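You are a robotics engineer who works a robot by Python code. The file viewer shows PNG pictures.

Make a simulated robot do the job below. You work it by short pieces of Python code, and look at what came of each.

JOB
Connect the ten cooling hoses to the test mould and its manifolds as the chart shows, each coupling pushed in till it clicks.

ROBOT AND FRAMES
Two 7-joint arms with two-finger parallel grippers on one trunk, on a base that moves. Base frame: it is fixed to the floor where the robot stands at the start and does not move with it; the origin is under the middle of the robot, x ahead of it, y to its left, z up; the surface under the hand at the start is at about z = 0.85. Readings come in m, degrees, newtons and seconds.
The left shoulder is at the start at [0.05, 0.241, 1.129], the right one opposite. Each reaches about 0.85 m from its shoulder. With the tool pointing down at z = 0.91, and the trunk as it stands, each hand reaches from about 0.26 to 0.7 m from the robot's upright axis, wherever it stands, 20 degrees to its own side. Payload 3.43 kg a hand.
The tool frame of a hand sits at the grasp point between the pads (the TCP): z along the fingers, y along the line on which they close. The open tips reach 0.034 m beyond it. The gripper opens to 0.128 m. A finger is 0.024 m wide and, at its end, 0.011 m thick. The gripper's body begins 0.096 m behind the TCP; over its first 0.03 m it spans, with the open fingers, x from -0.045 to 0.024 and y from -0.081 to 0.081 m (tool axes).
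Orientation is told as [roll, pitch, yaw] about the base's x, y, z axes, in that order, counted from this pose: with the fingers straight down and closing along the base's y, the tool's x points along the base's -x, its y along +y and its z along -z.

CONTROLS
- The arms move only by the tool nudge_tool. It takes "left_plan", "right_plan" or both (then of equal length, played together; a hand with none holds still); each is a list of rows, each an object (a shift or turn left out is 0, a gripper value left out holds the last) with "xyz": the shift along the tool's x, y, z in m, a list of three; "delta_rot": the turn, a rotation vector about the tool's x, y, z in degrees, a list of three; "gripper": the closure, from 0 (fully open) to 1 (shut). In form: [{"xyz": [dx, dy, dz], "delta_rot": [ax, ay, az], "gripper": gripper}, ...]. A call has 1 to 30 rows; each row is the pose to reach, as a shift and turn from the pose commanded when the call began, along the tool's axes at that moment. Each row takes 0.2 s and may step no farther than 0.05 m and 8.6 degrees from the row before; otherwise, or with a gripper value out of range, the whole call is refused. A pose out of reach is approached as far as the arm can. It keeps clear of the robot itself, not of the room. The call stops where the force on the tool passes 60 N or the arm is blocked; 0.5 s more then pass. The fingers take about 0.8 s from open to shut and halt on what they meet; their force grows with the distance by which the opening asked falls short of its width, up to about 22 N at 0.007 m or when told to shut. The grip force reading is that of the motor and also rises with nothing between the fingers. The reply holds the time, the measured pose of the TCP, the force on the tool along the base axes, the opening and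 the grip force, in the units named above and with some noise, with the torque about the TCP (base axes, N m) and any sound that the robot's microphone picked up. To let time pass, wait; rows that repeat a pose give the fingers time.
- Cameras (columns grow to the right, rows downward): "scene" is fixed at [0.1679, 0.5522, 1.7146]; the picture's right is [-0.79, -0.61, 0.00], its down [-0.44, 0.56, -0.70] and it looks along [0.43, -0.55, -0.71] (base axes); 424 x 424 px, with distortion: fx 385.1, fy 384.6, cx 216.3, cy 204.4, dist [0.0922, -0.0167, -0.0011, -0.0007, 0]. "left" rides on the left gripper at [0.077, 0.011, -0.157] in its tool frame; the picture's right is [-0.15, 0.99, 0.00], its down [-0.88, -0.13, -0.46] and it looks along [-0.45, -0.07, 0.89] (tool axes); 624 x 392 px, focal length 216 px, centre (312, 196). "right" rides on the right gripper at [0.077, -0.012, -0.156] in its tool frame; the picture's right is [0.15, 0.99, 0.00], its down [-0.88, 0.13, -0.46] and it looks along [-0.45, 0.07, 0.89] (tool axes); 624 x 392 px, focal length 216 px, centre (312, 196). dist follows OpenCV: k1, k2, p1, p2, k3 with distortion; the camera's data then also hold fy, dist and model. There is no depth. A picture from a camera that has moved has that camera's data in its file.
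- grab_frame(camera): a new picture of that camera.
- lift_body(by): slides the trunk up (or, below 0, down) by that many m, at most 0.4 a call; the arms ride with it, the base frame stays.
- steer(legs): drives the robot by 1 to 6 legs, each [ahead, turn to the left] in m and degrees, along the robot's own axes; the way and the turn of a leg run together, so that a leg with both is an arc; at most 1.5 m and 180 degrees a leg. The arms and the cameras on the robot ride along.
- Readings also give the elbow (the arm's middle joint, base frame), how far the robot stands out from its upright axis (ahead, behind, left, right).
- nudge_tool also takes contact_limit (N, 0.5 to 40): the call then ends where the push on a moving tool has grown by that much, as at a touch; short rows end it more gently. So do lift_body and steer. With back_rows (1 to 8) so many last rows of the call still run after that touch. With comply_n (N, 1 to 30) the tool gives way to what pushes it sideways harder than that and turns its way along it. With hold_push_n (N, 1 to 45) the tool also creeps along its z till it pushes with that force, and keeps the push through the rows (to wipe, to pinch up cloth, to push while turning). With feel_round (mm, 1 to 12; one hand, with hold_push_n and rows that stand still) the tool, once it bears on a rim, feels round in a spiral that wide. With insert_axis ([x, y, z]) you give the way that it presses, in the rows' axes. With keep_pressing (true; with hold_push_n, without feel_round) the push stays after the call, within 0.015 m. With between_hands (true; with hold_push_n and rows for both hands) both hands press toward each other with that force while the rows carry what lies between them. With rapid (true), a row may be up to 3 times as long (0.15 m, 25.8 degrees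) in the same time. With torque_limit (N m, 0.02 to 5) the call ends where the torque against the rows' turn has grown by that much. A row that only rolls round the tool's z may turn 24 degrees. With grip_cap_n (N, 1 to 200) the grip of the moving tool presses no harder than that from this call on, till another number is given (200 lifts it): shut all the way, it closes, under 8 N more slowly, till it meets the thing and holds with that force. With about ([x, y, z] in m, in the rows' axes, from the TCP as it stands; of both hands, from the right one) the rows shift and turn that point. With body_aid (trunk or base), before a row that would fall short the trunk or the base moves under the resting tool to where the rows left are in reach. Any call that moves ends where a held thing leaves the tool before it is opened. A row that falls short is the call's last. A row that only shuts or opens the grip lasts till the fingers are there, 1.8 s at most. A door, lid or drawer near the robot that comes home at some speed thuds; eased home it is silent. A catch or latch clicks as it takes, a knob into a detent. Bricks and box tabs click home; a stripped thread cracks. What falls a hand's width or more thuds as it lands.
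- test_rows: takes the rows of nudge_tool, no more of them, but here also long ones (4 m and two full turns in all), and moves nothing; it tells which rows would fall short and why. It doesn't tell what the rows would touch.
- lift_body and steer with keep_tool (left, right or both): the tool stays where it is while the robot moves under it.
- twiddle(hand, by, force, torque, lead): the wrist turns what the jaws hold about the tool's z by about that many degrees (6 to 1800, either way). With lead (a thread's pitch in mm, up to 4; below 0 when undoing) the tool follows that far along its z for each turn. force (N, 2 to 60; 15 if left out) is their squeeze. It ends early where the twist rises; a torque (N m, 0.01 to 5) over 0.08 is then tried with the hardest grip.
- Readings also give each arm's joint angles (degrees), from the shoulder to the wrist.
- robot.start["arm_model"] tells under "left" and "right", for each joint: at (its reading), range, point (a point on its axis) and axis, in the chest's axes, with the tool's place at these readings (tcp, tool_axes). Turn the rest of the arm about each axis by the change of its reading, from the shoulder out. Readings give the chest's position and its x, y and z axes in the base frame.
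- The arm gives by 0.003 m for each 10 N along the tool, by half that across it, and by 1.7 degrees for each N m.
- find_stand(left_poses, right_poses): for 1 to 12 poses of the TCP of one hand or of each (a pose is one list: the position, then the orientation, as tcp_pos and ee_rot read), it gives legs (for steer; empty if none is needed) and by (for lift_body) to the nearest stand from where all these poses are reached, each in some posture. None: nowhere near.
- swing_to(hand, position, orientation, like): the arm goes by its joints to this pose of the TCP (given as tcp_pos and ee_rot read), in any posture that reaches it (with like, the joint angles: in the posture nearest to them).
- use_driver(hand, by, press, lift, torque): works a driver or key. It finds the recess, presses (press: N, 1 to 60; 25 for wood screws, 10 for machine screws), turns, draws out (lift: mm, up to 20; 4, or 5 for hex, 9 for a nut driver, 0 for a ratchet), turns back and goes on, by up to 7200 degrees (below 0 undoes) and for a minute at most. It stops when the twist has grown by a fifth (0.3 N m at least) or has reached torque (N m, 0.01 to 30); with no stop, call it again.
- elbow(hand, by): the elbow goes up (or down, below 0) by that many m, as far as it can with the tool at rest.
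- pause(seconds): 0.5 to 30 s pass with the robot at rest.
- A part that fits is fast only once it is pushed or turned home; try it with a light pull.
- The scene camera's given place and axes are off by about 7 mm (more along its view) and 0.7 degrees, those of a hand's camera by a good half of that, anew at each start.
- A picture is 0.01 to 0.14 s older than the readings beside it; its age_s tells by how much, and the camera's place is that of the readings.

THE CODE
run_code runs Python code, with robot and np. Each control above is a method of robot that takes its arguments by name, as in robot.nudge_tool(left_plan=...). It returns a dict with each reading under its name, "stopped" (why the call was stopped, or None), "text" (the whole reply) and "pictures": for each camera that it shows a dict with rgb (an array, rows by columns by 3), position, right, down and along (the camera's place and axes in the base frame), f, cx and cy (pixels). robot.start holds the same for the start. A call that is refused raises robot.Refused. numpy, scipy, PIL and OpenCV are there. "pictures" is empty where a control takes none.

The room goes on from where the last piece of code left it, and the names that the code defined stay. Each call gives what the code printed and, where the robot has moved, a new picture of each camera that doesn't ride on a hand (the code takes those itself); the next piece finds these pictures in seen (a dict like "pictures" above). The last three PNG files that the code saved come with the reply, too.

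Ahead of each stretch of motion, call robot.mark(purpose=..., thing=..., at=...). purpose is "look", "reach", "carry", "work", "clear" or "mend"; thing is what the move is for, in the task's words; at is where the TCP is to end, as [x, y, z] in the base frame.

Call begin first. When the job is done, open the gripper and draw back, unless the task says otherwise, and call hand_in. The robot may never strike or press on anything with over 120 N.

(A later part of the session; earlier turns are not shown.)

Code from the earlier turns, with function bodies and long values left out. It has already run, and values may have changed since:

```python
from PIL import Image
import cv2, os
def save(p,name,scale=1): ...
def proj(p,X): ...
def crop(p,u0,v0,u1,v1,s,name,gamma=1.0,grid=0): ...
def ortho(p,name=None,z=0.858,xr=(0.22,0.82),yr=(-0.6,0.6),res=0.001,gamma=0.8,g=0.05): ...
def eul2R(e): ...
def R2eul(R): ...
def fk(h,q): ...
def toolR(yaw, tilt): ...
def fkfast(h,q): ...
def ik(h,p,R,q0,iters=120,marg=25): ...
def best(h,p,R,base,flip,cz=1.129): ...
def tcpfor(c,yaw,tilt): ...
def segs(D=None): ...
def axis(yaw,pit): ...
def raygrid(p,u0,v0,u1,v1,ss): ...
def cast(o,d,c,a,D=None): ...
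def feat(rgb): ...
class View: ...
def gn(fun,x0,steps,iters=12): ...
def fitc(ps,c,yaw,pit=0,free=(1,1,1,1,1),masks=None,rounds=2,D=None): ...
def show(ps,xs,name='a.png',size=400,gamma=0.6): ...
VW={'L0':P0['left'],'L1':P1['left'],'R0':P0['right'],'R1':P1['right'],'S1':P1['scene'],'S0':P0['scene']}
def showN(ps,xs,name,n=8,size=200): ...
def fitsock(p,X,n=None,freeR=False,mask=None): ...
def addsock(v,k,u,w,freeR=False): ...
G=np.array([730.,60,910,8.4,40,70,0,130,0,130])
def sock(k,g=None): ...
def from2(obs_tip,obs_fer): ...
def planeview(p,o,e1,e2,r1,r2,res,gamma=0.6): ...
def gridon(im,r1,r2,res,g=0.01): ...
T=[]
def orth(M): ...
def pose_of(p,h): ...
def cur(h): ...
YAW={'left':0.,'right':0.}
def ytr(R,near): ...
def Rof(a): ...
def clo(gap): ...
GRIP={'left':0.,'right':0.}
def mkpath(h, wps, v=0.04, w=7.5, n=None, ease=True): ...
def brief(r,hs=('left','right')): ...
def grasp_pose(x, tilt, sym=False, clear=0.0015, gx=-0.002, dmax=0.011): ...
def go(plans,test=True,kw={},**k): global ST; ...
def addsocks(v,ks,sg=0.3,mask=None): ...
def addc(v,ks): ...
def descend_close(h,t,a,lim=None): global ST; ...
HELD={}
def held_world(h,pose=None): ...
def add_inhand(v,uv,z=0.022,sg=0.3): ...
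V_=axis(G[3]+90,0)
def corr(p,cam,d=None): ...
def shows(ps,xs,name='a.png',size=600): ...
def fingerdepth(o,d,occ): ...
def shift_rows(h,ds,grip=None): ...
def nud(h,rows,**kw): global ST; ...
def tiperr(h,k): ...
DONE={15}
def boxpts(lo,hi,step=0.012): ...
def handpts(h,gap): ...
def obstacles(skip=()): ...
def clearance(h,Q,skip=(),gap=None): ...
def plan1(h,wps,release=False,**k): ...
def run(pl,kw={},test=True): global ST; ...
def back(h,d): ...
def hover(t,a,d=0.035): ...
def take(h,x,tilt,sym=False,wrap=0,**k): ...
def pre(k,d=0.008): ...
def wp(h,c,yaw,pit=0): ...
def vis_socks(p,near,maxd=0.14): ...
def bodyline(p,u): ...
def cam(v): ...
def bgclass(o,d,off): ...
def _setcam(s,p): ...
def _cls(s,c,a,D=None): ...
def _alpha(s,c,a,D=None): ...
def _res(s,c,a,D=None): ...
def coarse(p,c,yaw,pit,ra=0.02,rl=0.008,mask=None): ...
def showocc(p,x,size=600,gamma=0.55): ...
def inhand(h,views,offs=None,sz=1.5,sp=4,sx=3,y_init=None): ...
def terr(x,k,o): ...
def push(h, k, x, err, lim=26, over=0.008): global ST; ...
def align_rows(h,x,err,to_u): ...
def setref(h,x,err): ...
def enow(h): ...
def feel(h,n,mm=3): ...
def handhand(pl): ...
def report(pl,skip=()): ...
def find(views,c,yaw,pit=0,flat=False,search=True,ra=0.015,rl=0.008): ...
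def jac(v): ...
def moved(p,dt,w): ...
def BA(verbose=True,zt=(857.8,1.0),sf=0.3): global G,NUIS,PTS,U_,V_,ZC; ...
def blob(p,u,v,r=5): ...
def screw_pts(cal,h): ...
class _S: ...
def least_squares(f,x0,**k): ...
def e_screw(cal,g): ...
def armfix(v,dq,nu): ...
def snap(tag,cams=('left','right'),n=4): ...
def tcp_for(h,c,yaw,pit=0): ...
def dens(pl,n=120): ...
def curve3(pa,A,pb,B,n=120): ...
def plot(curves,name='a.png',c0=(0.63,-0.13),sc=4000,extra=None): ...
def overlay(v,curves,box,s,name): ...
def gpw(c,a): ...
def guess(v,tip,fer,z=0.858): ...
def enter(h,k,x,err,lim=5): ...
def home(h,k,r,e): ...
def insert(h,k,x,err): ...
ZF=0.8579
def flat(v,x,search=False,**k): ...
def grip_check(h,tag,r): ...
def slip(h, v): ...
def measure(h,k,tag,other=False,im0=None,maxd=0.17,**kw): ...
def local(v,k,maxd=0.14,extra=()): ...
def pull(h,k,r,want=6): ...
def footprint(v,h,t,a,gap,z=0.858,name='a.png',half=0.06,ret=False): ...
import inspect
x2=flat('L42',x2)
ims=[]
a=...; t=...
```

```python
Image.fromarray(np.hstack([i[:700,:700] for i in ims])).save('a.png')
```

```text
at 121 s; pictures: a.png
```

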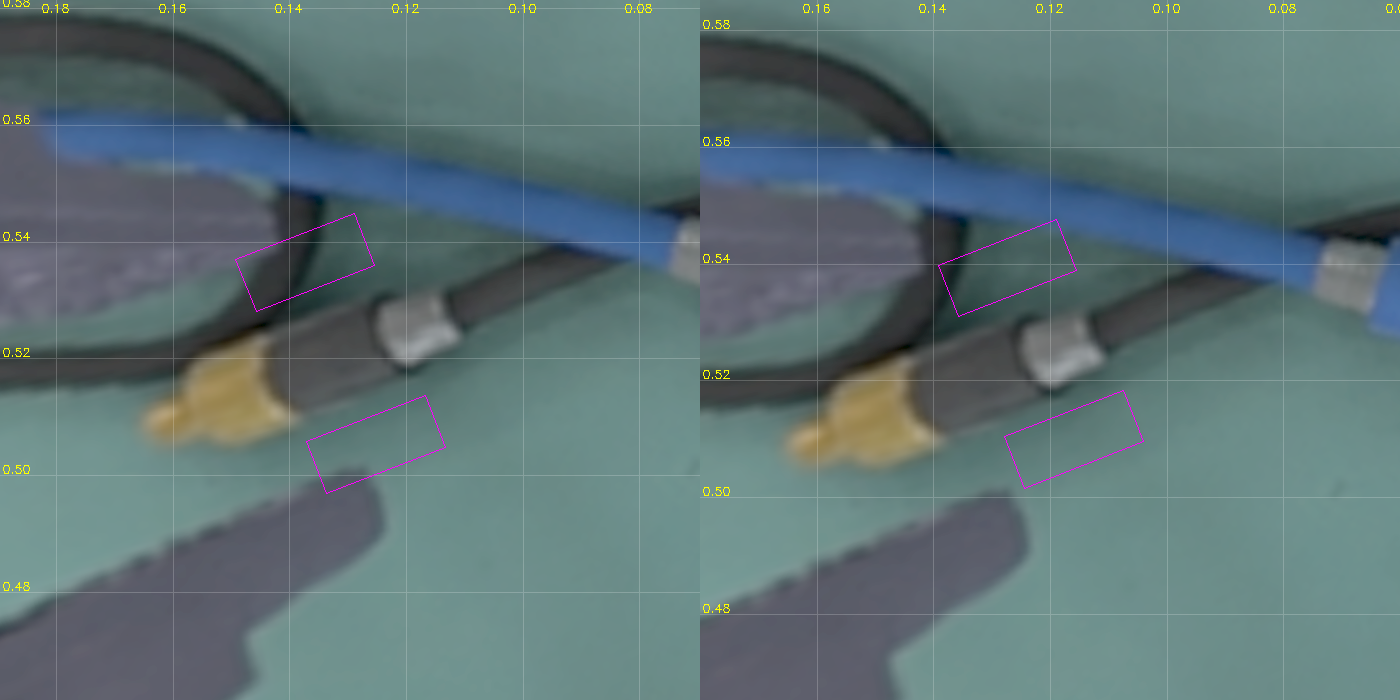

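```python
h='left'
t1,a1,_=grasp_pose(x2,14,clear=0.0012,gx=-0.013); t2,a2,gz=grasp_pose(x2,14,clear=0.0007,gx=-0.007)
robot.mark(purpose="reach",thing="free coupling of the black hose in port 11",at=[float(q) for q in t2])
g=clo(0.0215)
rows,Q=mkpath(h,[(t1+[0,0,0.022],a1,g),(t1+[0,0,0.003],a1,g),(t2,a2,g)],v=0.012)
print(len(rows)); print(Q[:,:3].round(4))
last=dict(rows[-1]); last['gripper']=1.0
r=robot.nudge_tool(left_plan=rows+[last]); ST=r; GRIP[h]=1.0; YAW[h]=ytr(eul2R(r[h+'_ee_rot']),a2[0])[0]; brief(r,[h])
tc,Rc=cur(h); gg=Rc.T@(x2[:3]-tc); al=Rc.T@axis(*x2[3:]); print('in tool',gg,al); gg[1]=0
HELD[h]=(gg,np.degrees(np.arctan2(al[2],abs(al[0]))),False); print(HELD[h])
im0=grip_check(h,'43',r); Image.fromarray(im0).save('a.png'); save(VW['L43'],'b.png',2)
```

```text
6
[[0.5275 0.1118 0.9265]
 [0.5283 0.1113 0.9164]
 [0.5286 0.1112 0.9063]
 [0.5286 0.1112 0.8961]
 [0.5277 0.1135 0.8872]
 [0.5263 0.1171 0.8859]]
t 123.3 stopped: None
  left [0.5288 0.1159 0.8927] [-0.9, -13.2, 111.1] F [2.2, -1.8, 12.8] gap 0.0143 22.3 q [106.3, 36.6, -111.3, 111.3, -82.0, 88.0, 2.1]
  > left joints allow a turn about the tool's z of: [170.0, -170.0]
in tool [-0.0089  0.0027  0.0358] [-0.9735  0.0074  0.2284]
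(array([-0.0089,  0.    ,  0.0358]), np.float64(13.203740268314567), False)
in hand [-9.5 -0.1 35.8] [12.7 -0.2] was [-8.9  0.  35.8] 13.2 0.0077
at 123 s; pictures: scene, a.png, b.png
```

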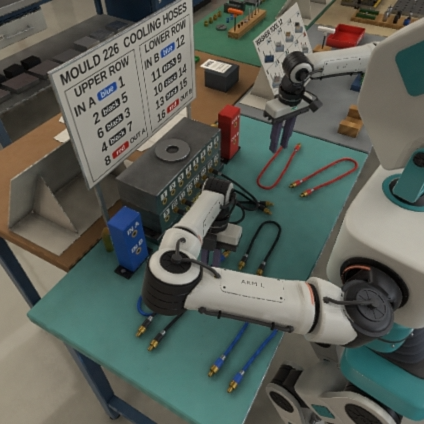

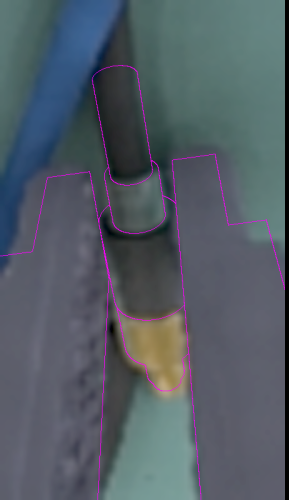

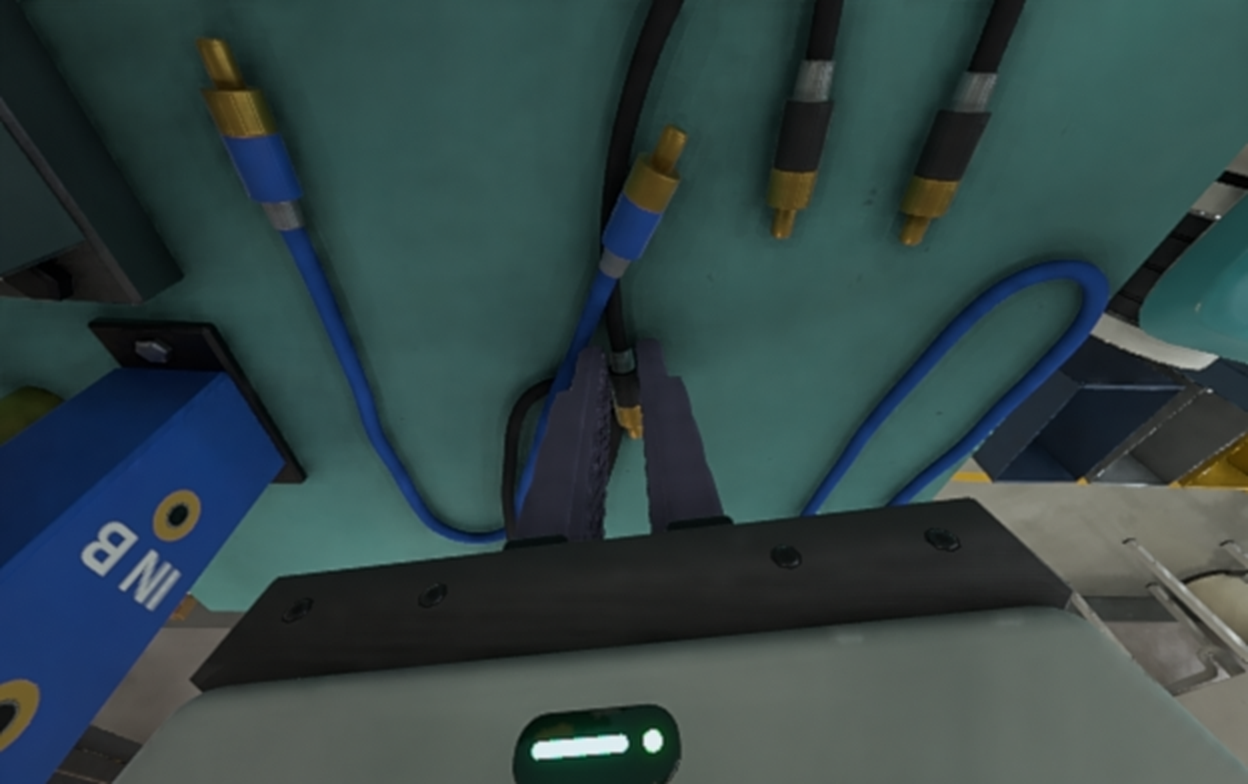

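```python
snap('44',cams=('left','right','scene'),n=6)
crop(VW['L44'],240,130,380,270,6,'a.png',0.6)
crop(VW['L42'],240,110,380,250,6,'b.png',0.6)
pS=cam('S44'); uv=proj(pS,np.array([0.53,0.13,0.86]))[0]; print(uv)
crop(VW['S44'],int(uv[0])-50,int(uv[1])-50,int(uv[0])+50,int(uv[1])+50,8,'c.png',0.7)
```

```text
[205.5309 279.1361]
at 123 s; pictures: a.png, b.png, c.png
```

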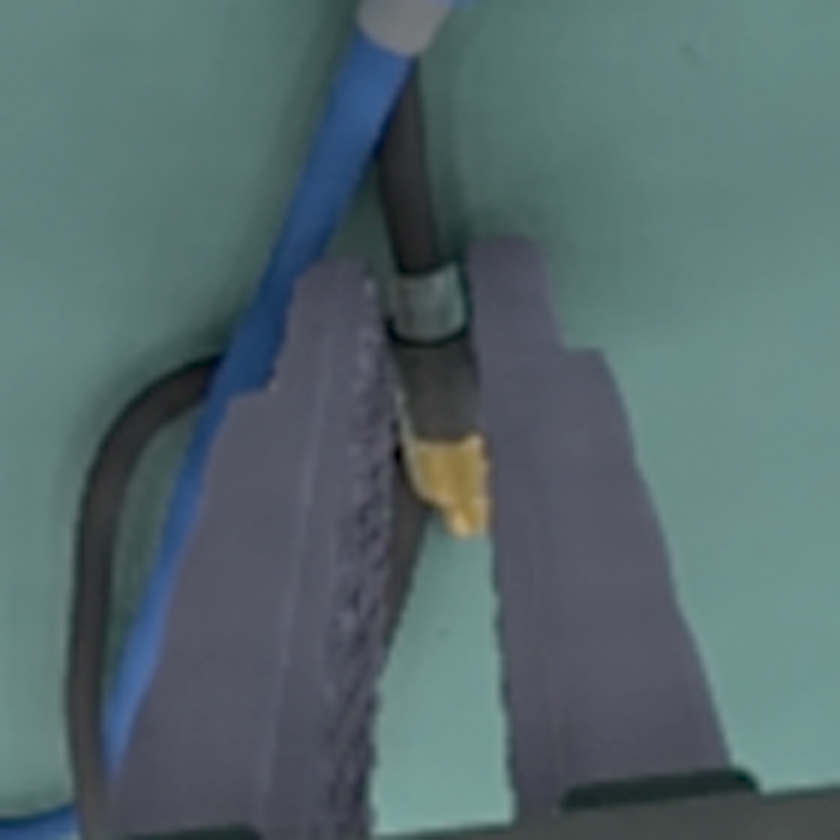

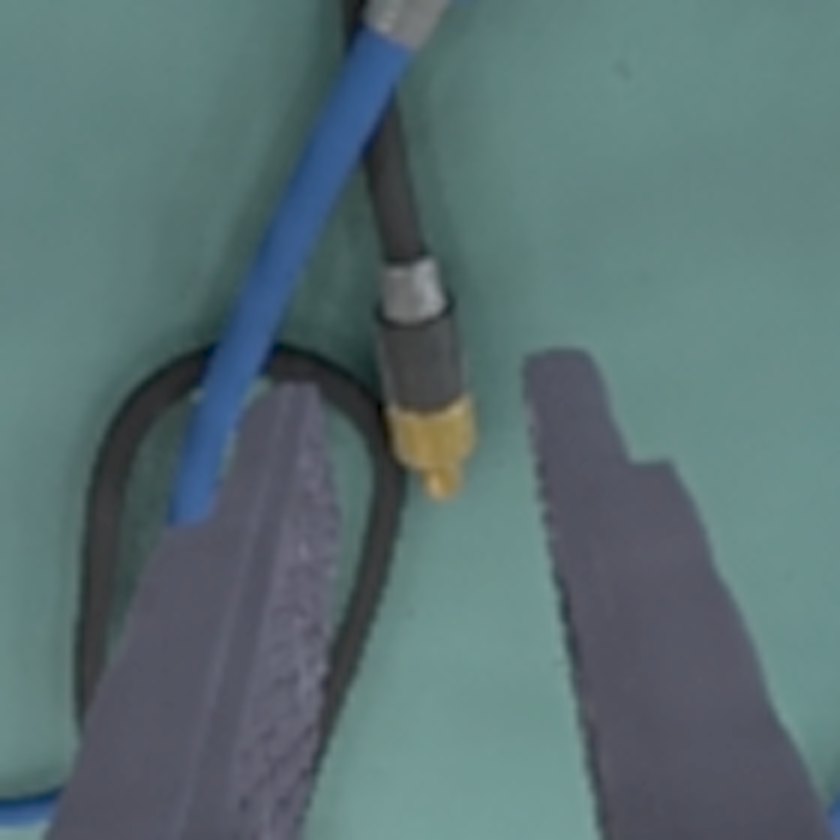

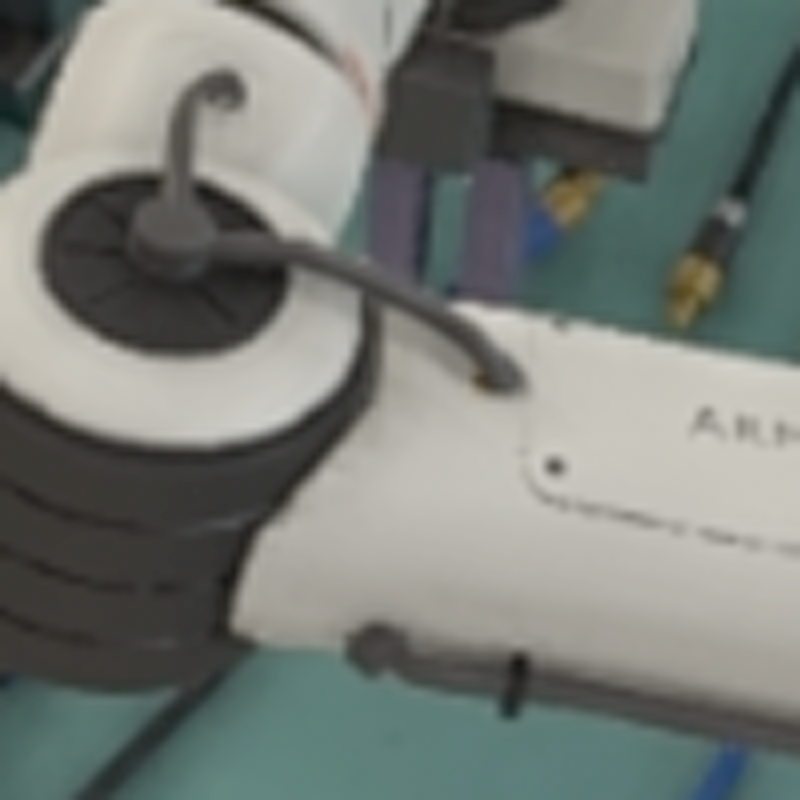

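```python
print(r['text'])
F=np.array(r['left_ft_force']); T=np.array(r['left_ft_torque']); tc,Rc=cur('left'); Ft=Rc.T@F; Tt=Rc.T@T; print(Ft,Tt)
for z in (0.034,0.026,0.015):
    # T = p x F ; solve x,y for given z
    y=(Tt[0]+z*Ft[1])/Ft[2]; x=(z*Ft[0]-Tt[1])/Ft[2]; print(z,x,y,(tc+Rc@[x,y,z]).round(4))
```

```text
time: 123.3
left_tcp_pos: [0.5288, 0.1159, 0.8927]
left_ee_rot: [-0.9, -13.2, 111.1]
left_ft_force: [2.2, -1.8, 12.8]
left_torque: [-0.06, -0.35, -0.06]
left_finger_gap: 0.0143
left_finger_force: 22.3
left_joint angles: [106.3, 36.6, -111.3, 111.3, -82.0, 88.0, 2.1]
left_elbow: [0.4314, 0.3333, 1.1998]
right_tcp_pos: [0.5964, -0.3098, 1.0202]
right_ee_rot: [0.2, -4.8, -20.1]
right_ft_force: [-0.1, 0.2, -0.9]
right_torque: [-0.04, -0.05, 0.02]
right_finger_gap: 0.0311
right_finger_force: 0.0
right_joint angles: [122.9, 46.0, -110.2, 101.9, -71.9, 88.3, -107.9]
right_elbow: [0.3788, -0.5286, 1.2535]
left joints allow a turn about the tool's z of: [170.0, -170.0]
trunk travel left (down, up): [-0.302, 0.099]
robot x, y, heading: [0.1336, -0.0799, 0.1]
stands out: [0.504, 0.28, 0.477, 0.522]
chest position: [0.1315, -0.0795, 1.1307]
chest axes: [[1.0, 0.0025, 0.0006], [-0.0025, 1.0, 0.0007], [-0.0006, -0.0007, 1.0]]
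Traceback (most recent call last):
  File "code76", line 2, in <module>
    F=np.array(r['left_ft_force']); T=np.array(r['left_ft_torque']); tc,Rc=cur('left'); Ft=Rc.T@F; Tt=Rc.T@T; print(Ft,Tt)
                                               ~^^^^^^^^^^^^^^^^^^
KeyError: 'left_ft_torque'
at 123 s; pictures: none, as the robot has not moved
```

```python
Rc2=Rof([*a2,0]); D=[(0.002,-0.001,0.0085),(-0.005,-0.004,0.0095),(-0.0125,-0.007,0.008),(-0.014,-0.0075,0.0066)]
robot.mark(purpose="mend",thing="draw the black coupling clear of the blue hose to grip it deeper",at=[float(q) for q in t2+D[-1]])
r=nud('left',[dict(xyz=[float(q) for q in Rc2.T@np.array(d)]) for d in D])
snap('45',('left',)); x2b=flat('L45',held_world('left')); print(held_world('left'),x2b)
t,a,gz=grasp_pose(x2b,14,clear=0.0007,gx=-0.003); print(t,a,gz)
footprint('L45','left',t,a,0.022); crop(VW['L45'],240,110,380,250,6,'b.png',0.6)
```

```text
t 124.4 stopped: None
  left [0.5127 0.1115 0.8932] [-0.2, -13.8, 111.1] F [0.8, 1.5, 3.2] gap 0.0142 21.9 q [106.5, 36.3, -110.9, 113.9, -81.0, 88.6, 4.9]
  > left joints allow a turn about the tool's z of: [170.0, -180.0]
found [  0.5058   0.1302   0.8579 111.1234   0.    ] 0.0072
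[  0.5062   0.1276   0.8611 111.0375   1.1995] [  0.5058   0.1302   0.8579 111.1234   0.    ]
[0.5094 0.1208 0.8859] (np.float64(111.12336148476535), 14) 0.029599999999999963
at 124 s; pictures: scene, a.png, b.png
```

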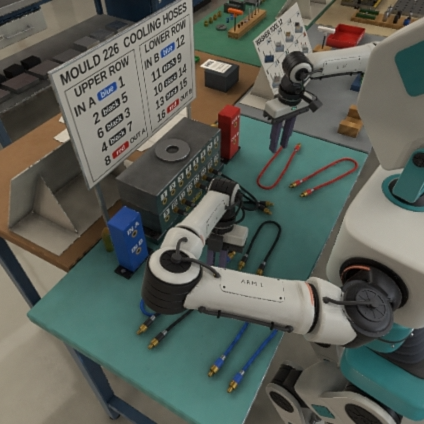

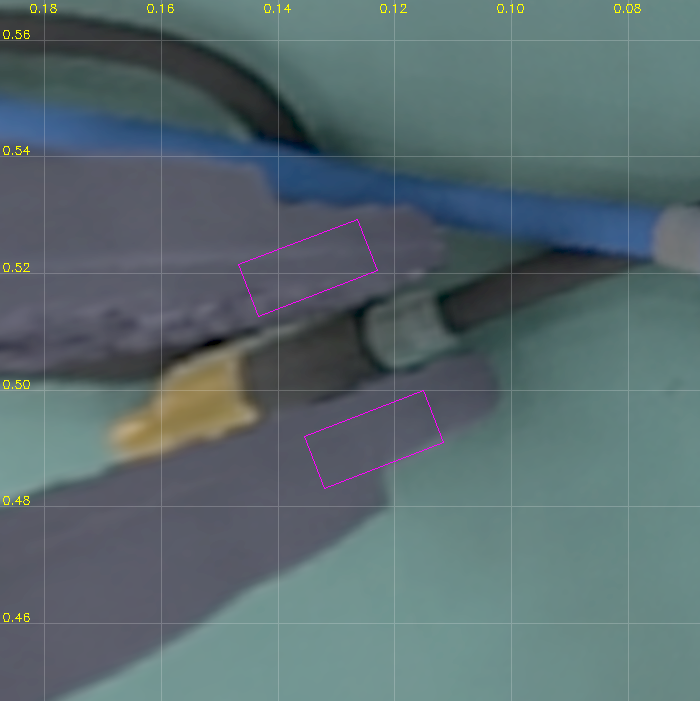

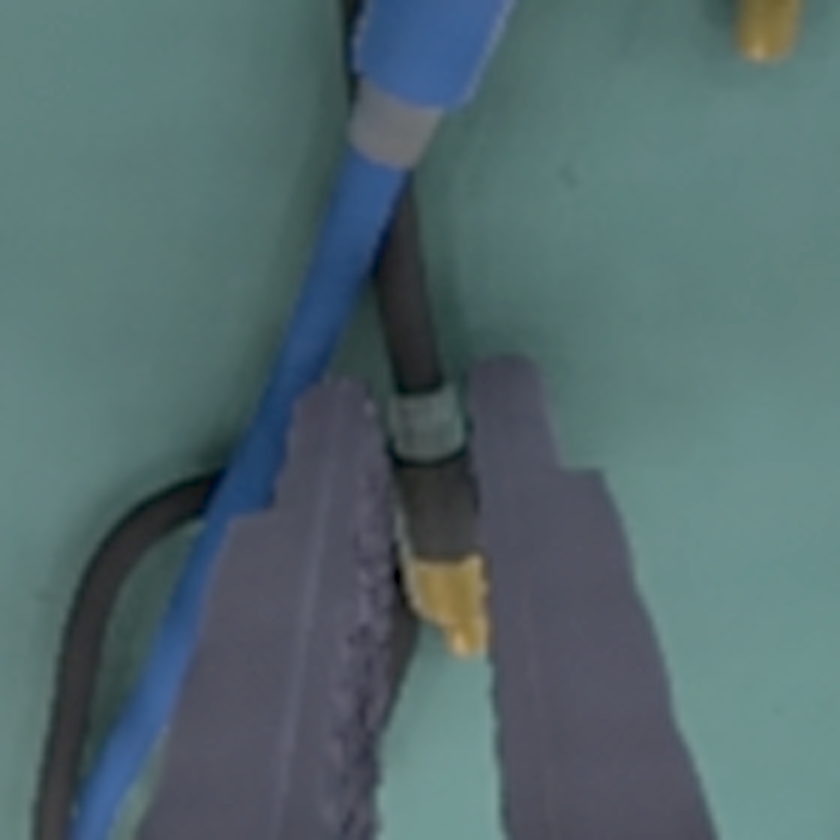

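```python
h='left'
W=[wp(h,(0.506,0.127,0.885),110,8),wp(h,(0.520,0.120,0.915),92,18)]
pl={h:plan1(h,W,v=0.025)}; report(pl)
robot.mark(purpose="mend",thing="lift the black coupling out from beside the blue hose",at=[float(q) for q in W[-1][0]])
r=run(pl); snap('46',('left','right','scene')); save(VW['L46'],'a.png',2); save(VW['R46'],'b.png',2); print(slip(h,'L46'))
```

```text
left 5 ['body-mould 106mm@1', 'body-c10 110mm@2', 'body-in 119mm@0', 'body-c11 123mm@4', 'cam-c11 131mm@0']
hands 139mm@4
t 125.8 stopped: None
  left [0.5203 0.0949 0.9395] [0.1, -30.8, 91.9] F [-0.2, 0.4, 0.0] gap 0.0143 22.3 q [114.1, 19.2, -114.6, 107.7, -76.1, 99.2, -7.7]
  > left joints allow a turn about the tool's z of: [160.0, -190.0]
[-0.18, -0.04]
at 126 s; pictures: scene, a.png, b.png
```

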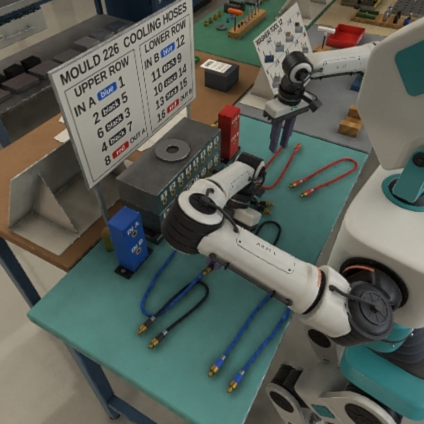

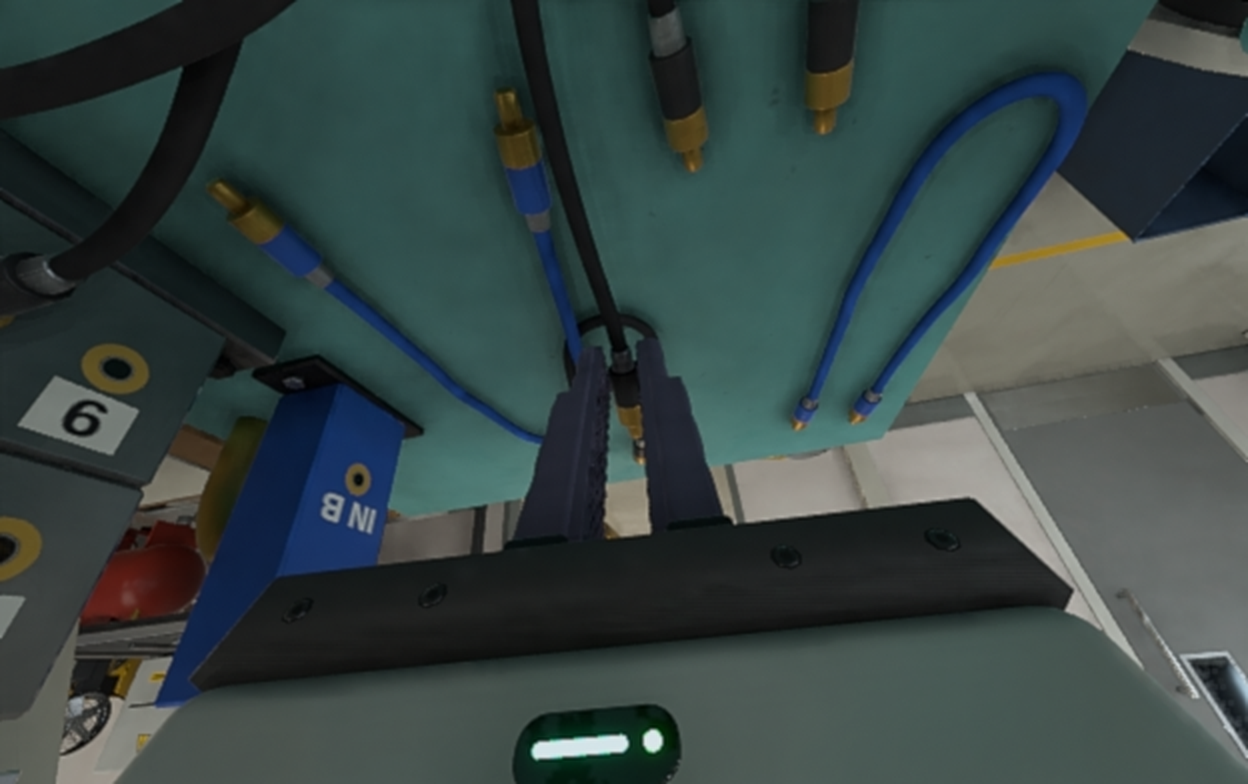

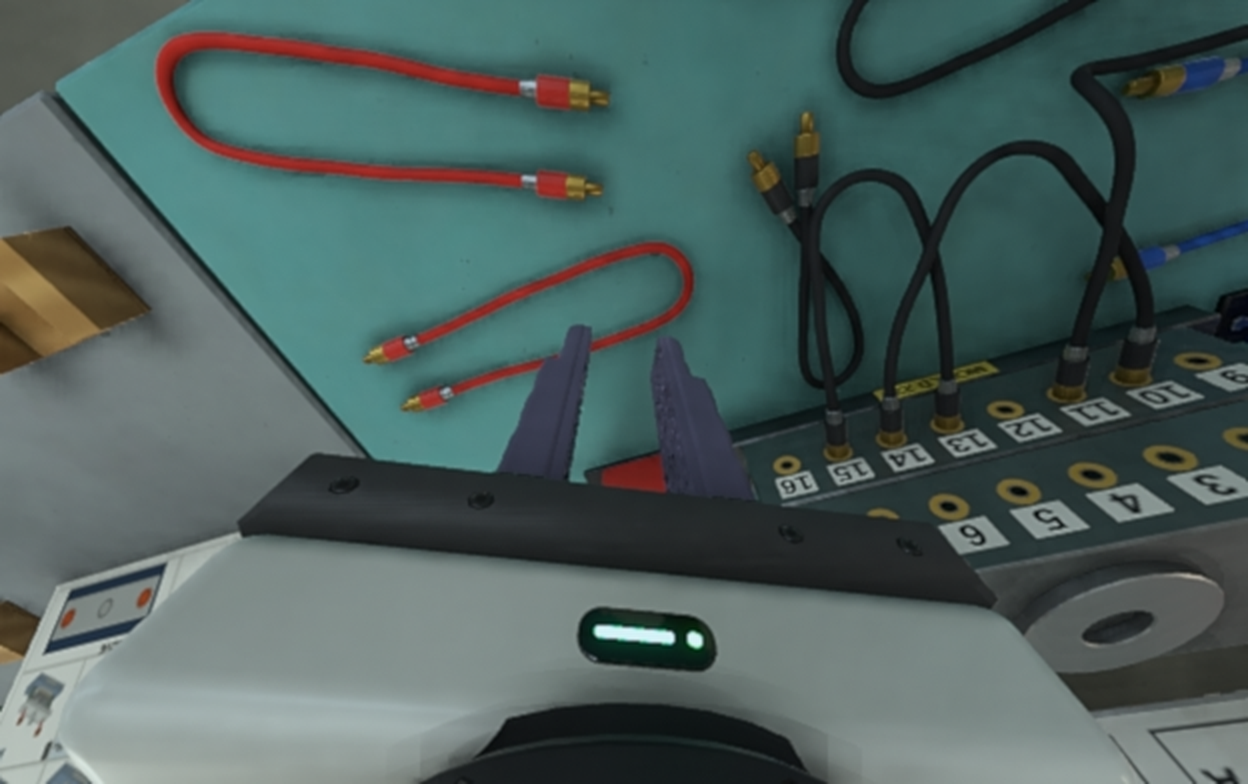

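```python
ortho(cam('L46'),'a.png',z=0.856,xr=(0.40,0.76),yr=(-0.06,0.38),res=0.0005,gamma=0.6,g=0.02)
ortho(cam('S46'),'b.png',z=0.856,xr=(0.30,0.76),yr=(-0.06,0.44),res=0.0006,gamma=0.7,g=0.05)
```

```text
at 126 s; pictures: a.png, b.png
```

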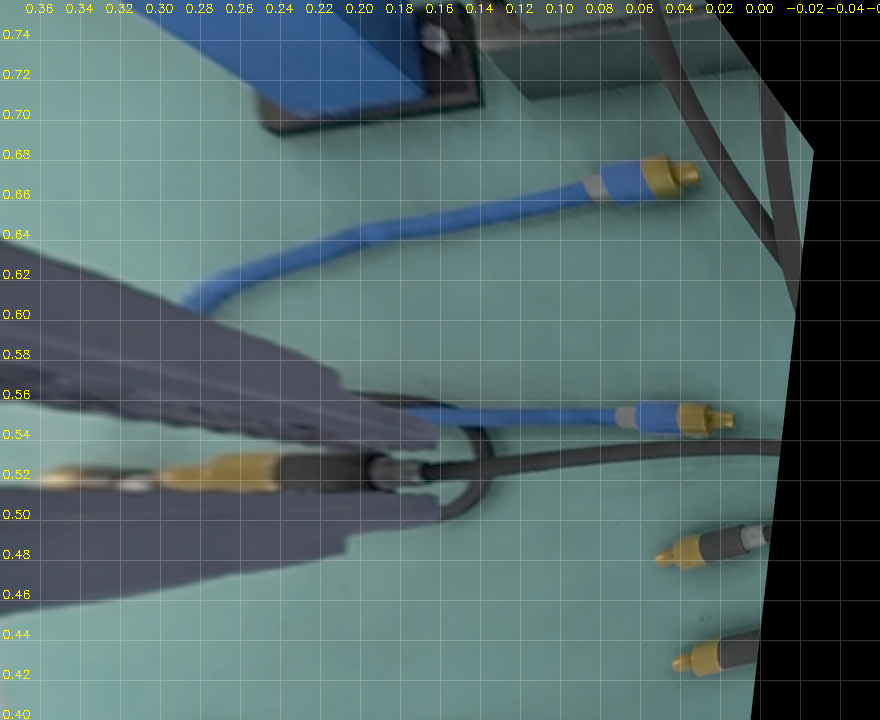

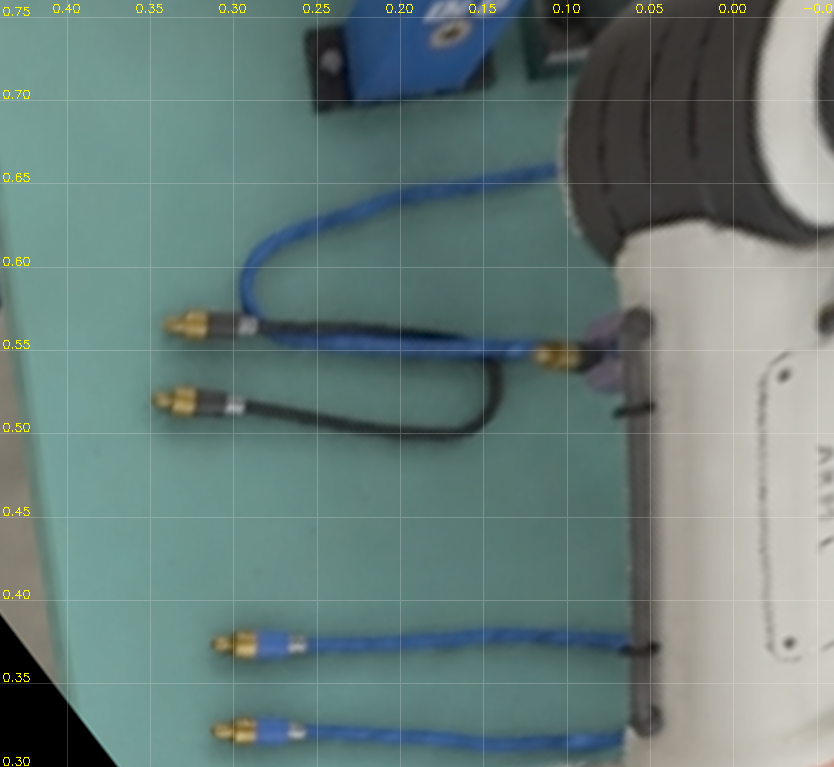

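```python
h='left'
c=np.array([0.605,0.108,ZF+0.0006]); yw=70
W=[wp(h,(0.572,0.117,0.905),80,10),wp(h,c+[-0.001,0,0.010],yw,1),wp(h,c,yw,0)]
pl={h:plan1(h,W,v=0.03)}; report(pl)
robot.mark(purpose="mend",thing="touch the black coupling down to grip it deeper",at=[float(q) for q in W[-1][0]])
r=run(pl); snap('47',('left',)); print(slip(h,'L47')); x2=flat('L47',held_world(h)); print(held_world(h))
t,a,gz=grasp_pose(x2,14,clear=0.0007,gx=-0.001); footprint('L47','left',t,a,0.022); save(VW['L47'],'b.png',2)
```

```text
left 6 ['body-mould 34mm@5', 'body-c10 59mm@5', 'body-c11 69mm@5', 'finger-c10 72mm@5', 'body-in 81mm@5']
hands 144mm@0
t 127.4 stopped: None
  left [0.6001 0.0924 0.8921] [0.0, -12.7, 70.1] F [0.1, 1.0, 3.8] gap 0.0142 22.4 q [106.0, 30.0, -112.0, 101.3, -87.3, 83.4, -41.3]
  > left joints allow a turn about the tool's z of: [130.0, -210.0]
[0.35, -0.18]
found [ 0.6051  0.1095  0.8579 71.069   0.    ] 0.0071
[ 0.6046  0.1082  0.8599 70.0015  0.014 ]
at 127 s; pictures: scene, a.png, b.png
```

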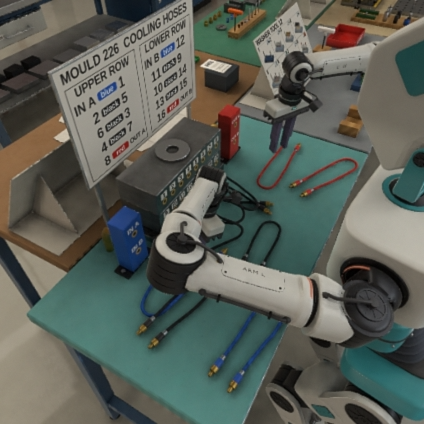

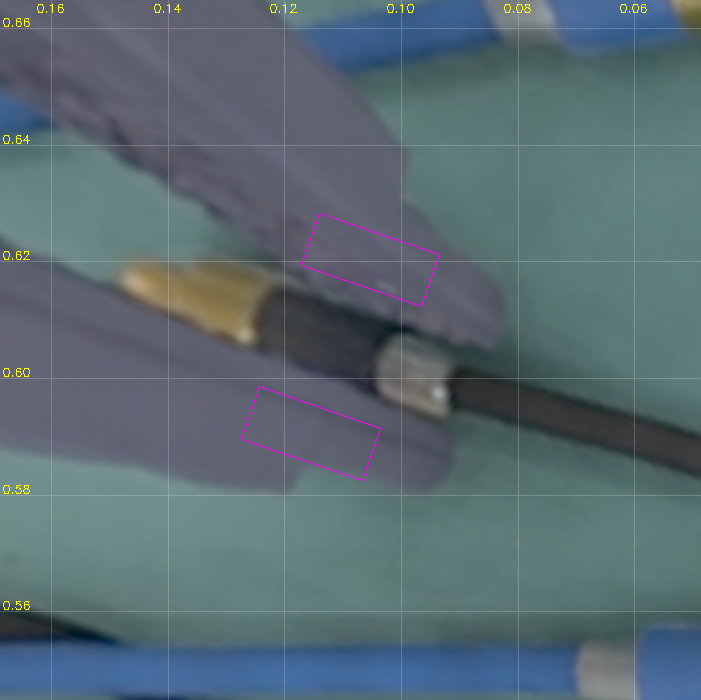

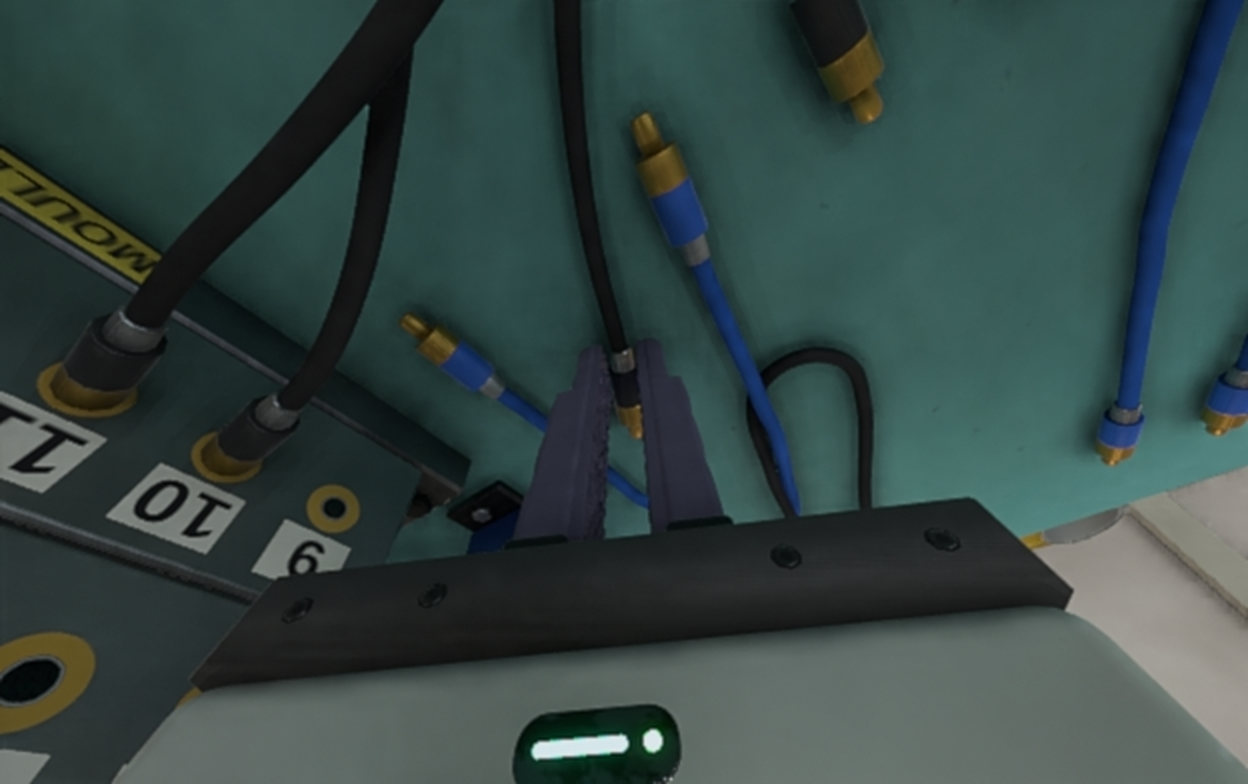

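```python
h='left'
r=nud(h,[{'gripper':clo(0.024)}]); GRIP[h]=clo(0.024)
snap('48',('left',)); x2=flat('L48',x2,search=True)
r=take(h,x2,14,clear=0.0007); im0=grip_check(h,'49',r); Image.fromarray(im0).save('a.png')
```

```text
t 128.6 stopped: None
  left [0.6002 0.0924 0.8921] [-0.1, -12.5, 70.2] F [-0.4, 1.3, 0.0] gap 0.0243 0.0 q [106.0, 30.0, -112.0, 101.3, -87.3, 83.4, -41.3]
  > left_mean force: [-0.29, 0.11, -0.02]
  > right_mean force: [-0.16, 0.13, 0.0]
  > left joints allow a turn about the tool's z of: [130.0, -210.0]
found [ 0.6039  0.1096  0.8579 76.7838  0.    ] 0.007
t 129.9 stopped: None
  left [0.6026 0.1019 0.8853] [0.0, -13.8, 77.1] F [-1.3, -1.4, 5.3] gap 0.015 21.9 q [105.3, 29.7, -112.8, 99.4, -87.2, 84.2, -36.0]
  > left joints allow a turn about the tool's z of: [130.0, -210.0]
in tool [-0.0025  0.0004  0.0293] [-0.9713 -0.0063  0.2379]
(array([-0.0025,  0.    ,  0.0293]), np.float64(13.760541891893592), False)
in hand [-1.8  0.2 29.3] [14.   0.5] was [-2.5  0.  29.3] 13.8 0.0074
at 130 s; pictures: scene, a.png
```

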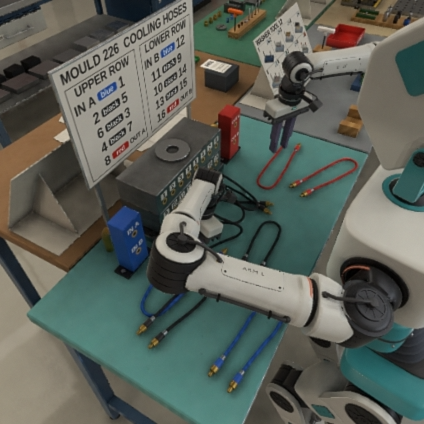

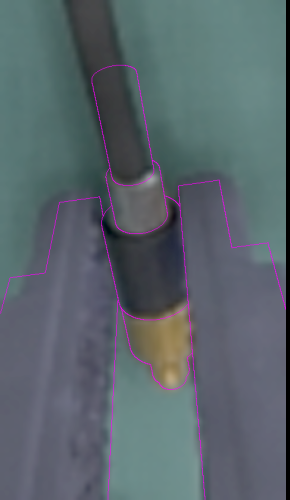

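```python
h='left'; k=9
W=[wp(h,(0.606,0.108,0.885),68),wp(h,pre(k,0.040)+0.012*V_+[0,0,-0.002],28),wp(h,pre(k,0.016)+0.001*V_,G[3]+2),wp(h,pre(k,0.005),G[3])]
pl={h:plan1(h,W)}; report(pl)
robot.mark(purpose="carry",thing="black hose 11-9: second coupling to port 9",at=[float(q) for q in W[-1][0]])
r=run(pl); x,err=measure(h,k,'50',other=False,im0=im0); save(VW['L50'],'b.png',2); save(VW['R50'],'c.png',2)
```

```text
left 11 ['finger-c10 14mm@10', 'finger-mould 29mm@10', 'body-mould 29mm@10', 'body-in 34mm@10', 'finger-plate 43mm@10']
hands 185mm@5
t 132.6 stopped: None
  left [0.6705 0.062  0.9397] [0.3, -14.3, 7.8] F [0.1, 0.0, -0.1] gap 0.0151 22.1 q [106.5, 29.8, -105.7, 93.1, -89.6, 77.5, -109.4]
  > left joints allow a turn about the tool's z of: [60.0, -280.0]
L50 12:(-1.9,-1.2) INB:(0.3,-2.2)
slip px [1.85, 0.07]
as grasped [0.6791 0.0621 0.9113 8.0484 0.2072] [-6.7  1.3 -1.9]
in hand [-1.7 -0.4 29.3] [14.8  0.2] was [-1.8  0.  29.3] 14.0 0.0071
own view [ 0.679   0.0617  0.9113  8.2753 -0.6382] [-6.8  1.  -2.4]
at 133 s; pictures: scene, a.png, b.png, c.png
```

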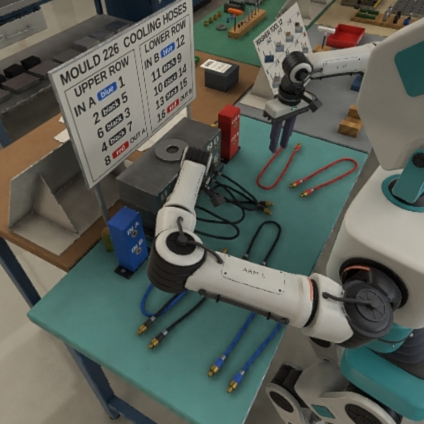

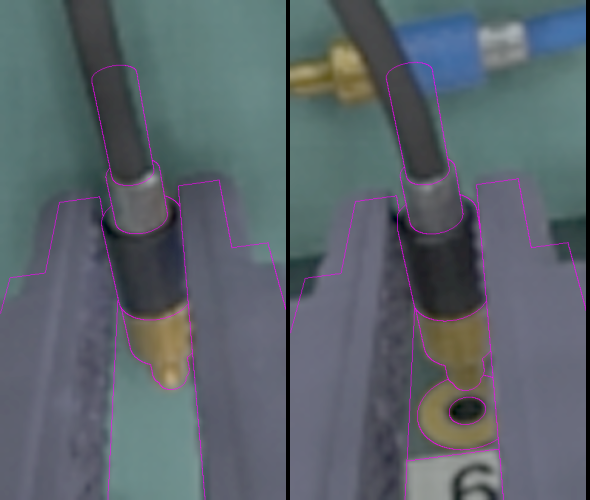

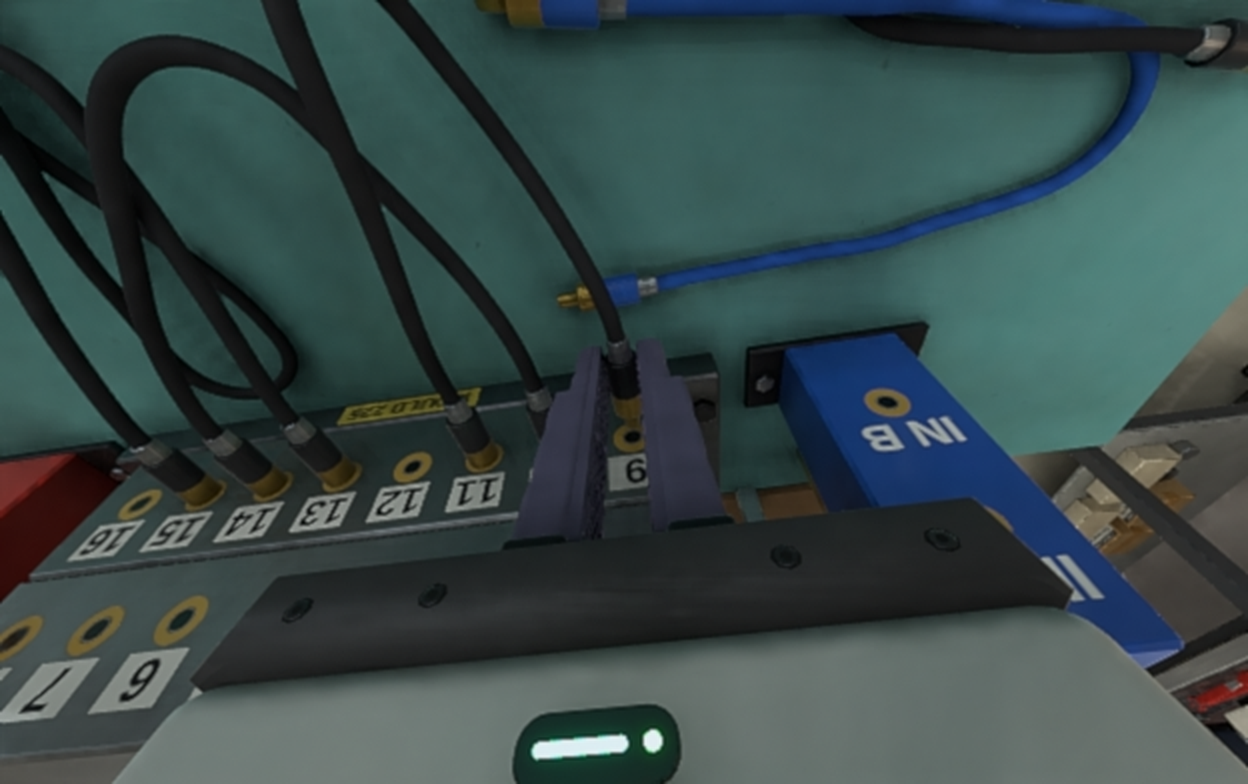

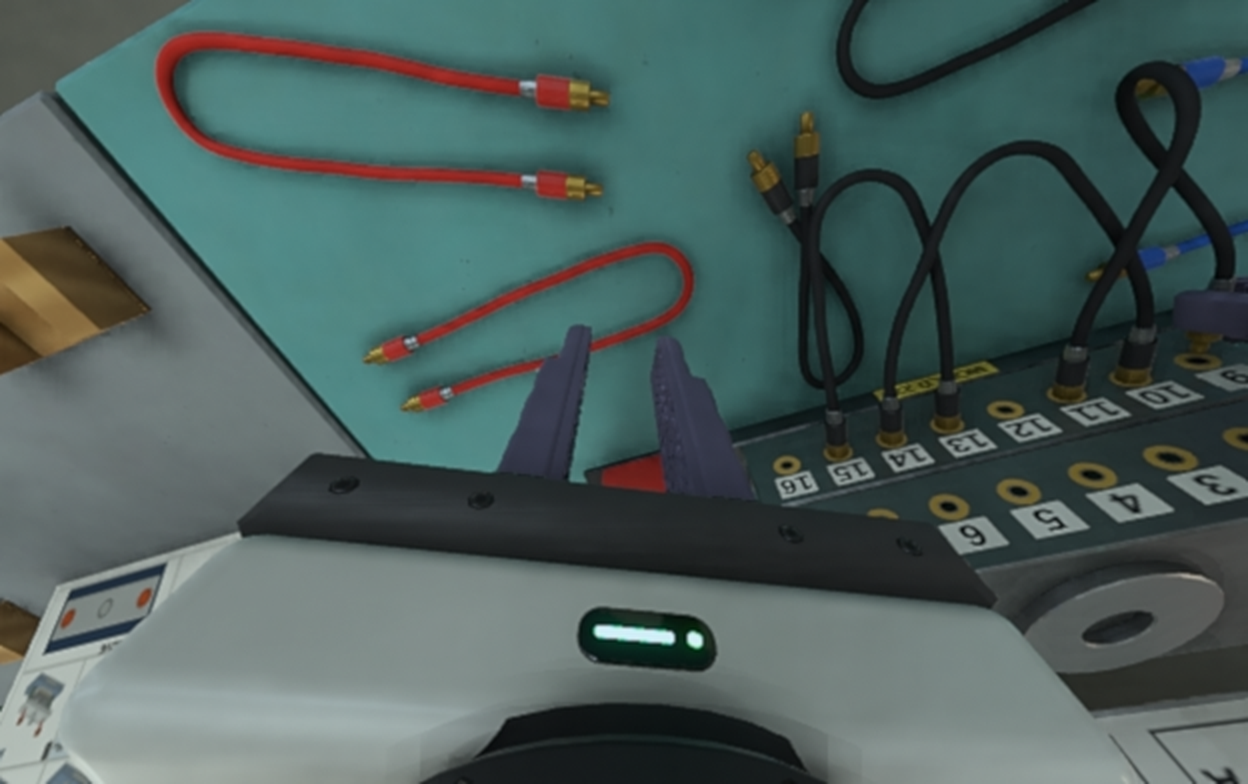

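```python
x,err=measure('left',9,'51',other=True,im0=None,maxd=0.2)
```

```text
L51 12:(-1.9,-1.2) INB:(0.3,-2.2)
slip px [-1.0, -0.0]
as grasped [0.6791 0.0621 0.9113 8.0484 0.2072] [-6.7  1.3 -1.9]
in hand [-1.7 -0.4 29.3] [14.9  0.1] was [-1.8  0.  29.3] 14.0 0.0071
own view [ 0.679   0.0617  0.9113  8.1781 -0.7247] [-6.9  0.9 -2.5]
R51 3:(-0.1,-0.3) 4:(-0.2,-0.3) 5:(-0.3,-0.3) 9:(0.2,-0.5) 12:(-0.1,-0.7)
in hand [-2.  -0.4 29.8] [14.5  0.2] was [-1.8  0.  29.3] 14.0 0.0073
two views [ 0.6794  0.0618  0.911   8.2261 -0.3119] [-6.4  1.  -2.6]
at 133 s; pictures: a.png
```

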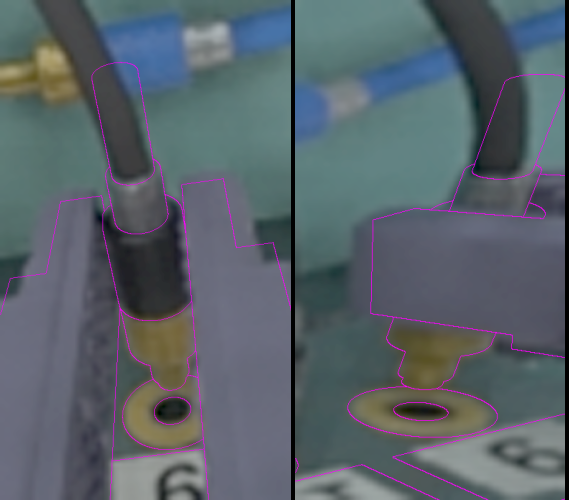

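```python
ok=insert('left',9,x,err); print(ok,DONE)
snap('52',('left','right','scene')); save(VW['R52'],'a.png',2)
```

```text
t 133.3 stopped: None
  left [0.6757 0.0619 0.9426] [0.3, -14.9, 8.1] F [0.2, 0.6, -0.9] gap 0.0151 21.7 q [106.7, 29.7, -105.6, 92.6, -90.0, 77.3, -109.5]
  > left joints allow a turn about the tool's z of: [60.0, -280.0]
aligned [-1.6 -0.1  0.8 -0.2  0.1]
t 134.2 stopped: None
  left [0.6801 0.0607 0.9431] [0.2, -14.6, 8.0] F [-5.2, -0.8, 0.5] gap 0.0151 22.3 q [106.3, 29.1, -105.5, 90.9, -89.7, 77.3, -110.8]
  > left joints allow a turn about the tool's z of: [60.0, -280.0]
entered [ 3.4  0.7  0.3 -0.3 -0.2]
t 135.4 stopped: None
  left [0.6898 0.0637 0.9424] [0.5, -13.3, 7.8] F [-20.4, -2.0, 2.4] gap 0.0151 21.8 q [105.4, 27.7, -105.0, 86.3, -88.0, 78.2, -114.2]
  > left joints allow a turn about the tool's z of: [50.0, -280.0]
  > heard: snap
pressed [11.5  0.1  0.2 -0.3 -1.6]
t 136.1 stopped: None
  left [0.6893 0.0621 0.9412] [0.1, -15.2, 8.2] F [6.4, -0.3, -1.9] gap 0.0151 22.0 q [105.9, 29.0, -105.2, 89.9, -90.3, 77.0, -111.3]
  > left joints allow a turn about the tool's z of: [60.0, -280.0]
pull 6.3 N moved 0.6 mm HOLDS
[13.1 -0.4  0.9 -0.2  0.3]
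True {9, 10, 11, 13, 14, 15}
at 136 s; pictures: scene, a.png
```

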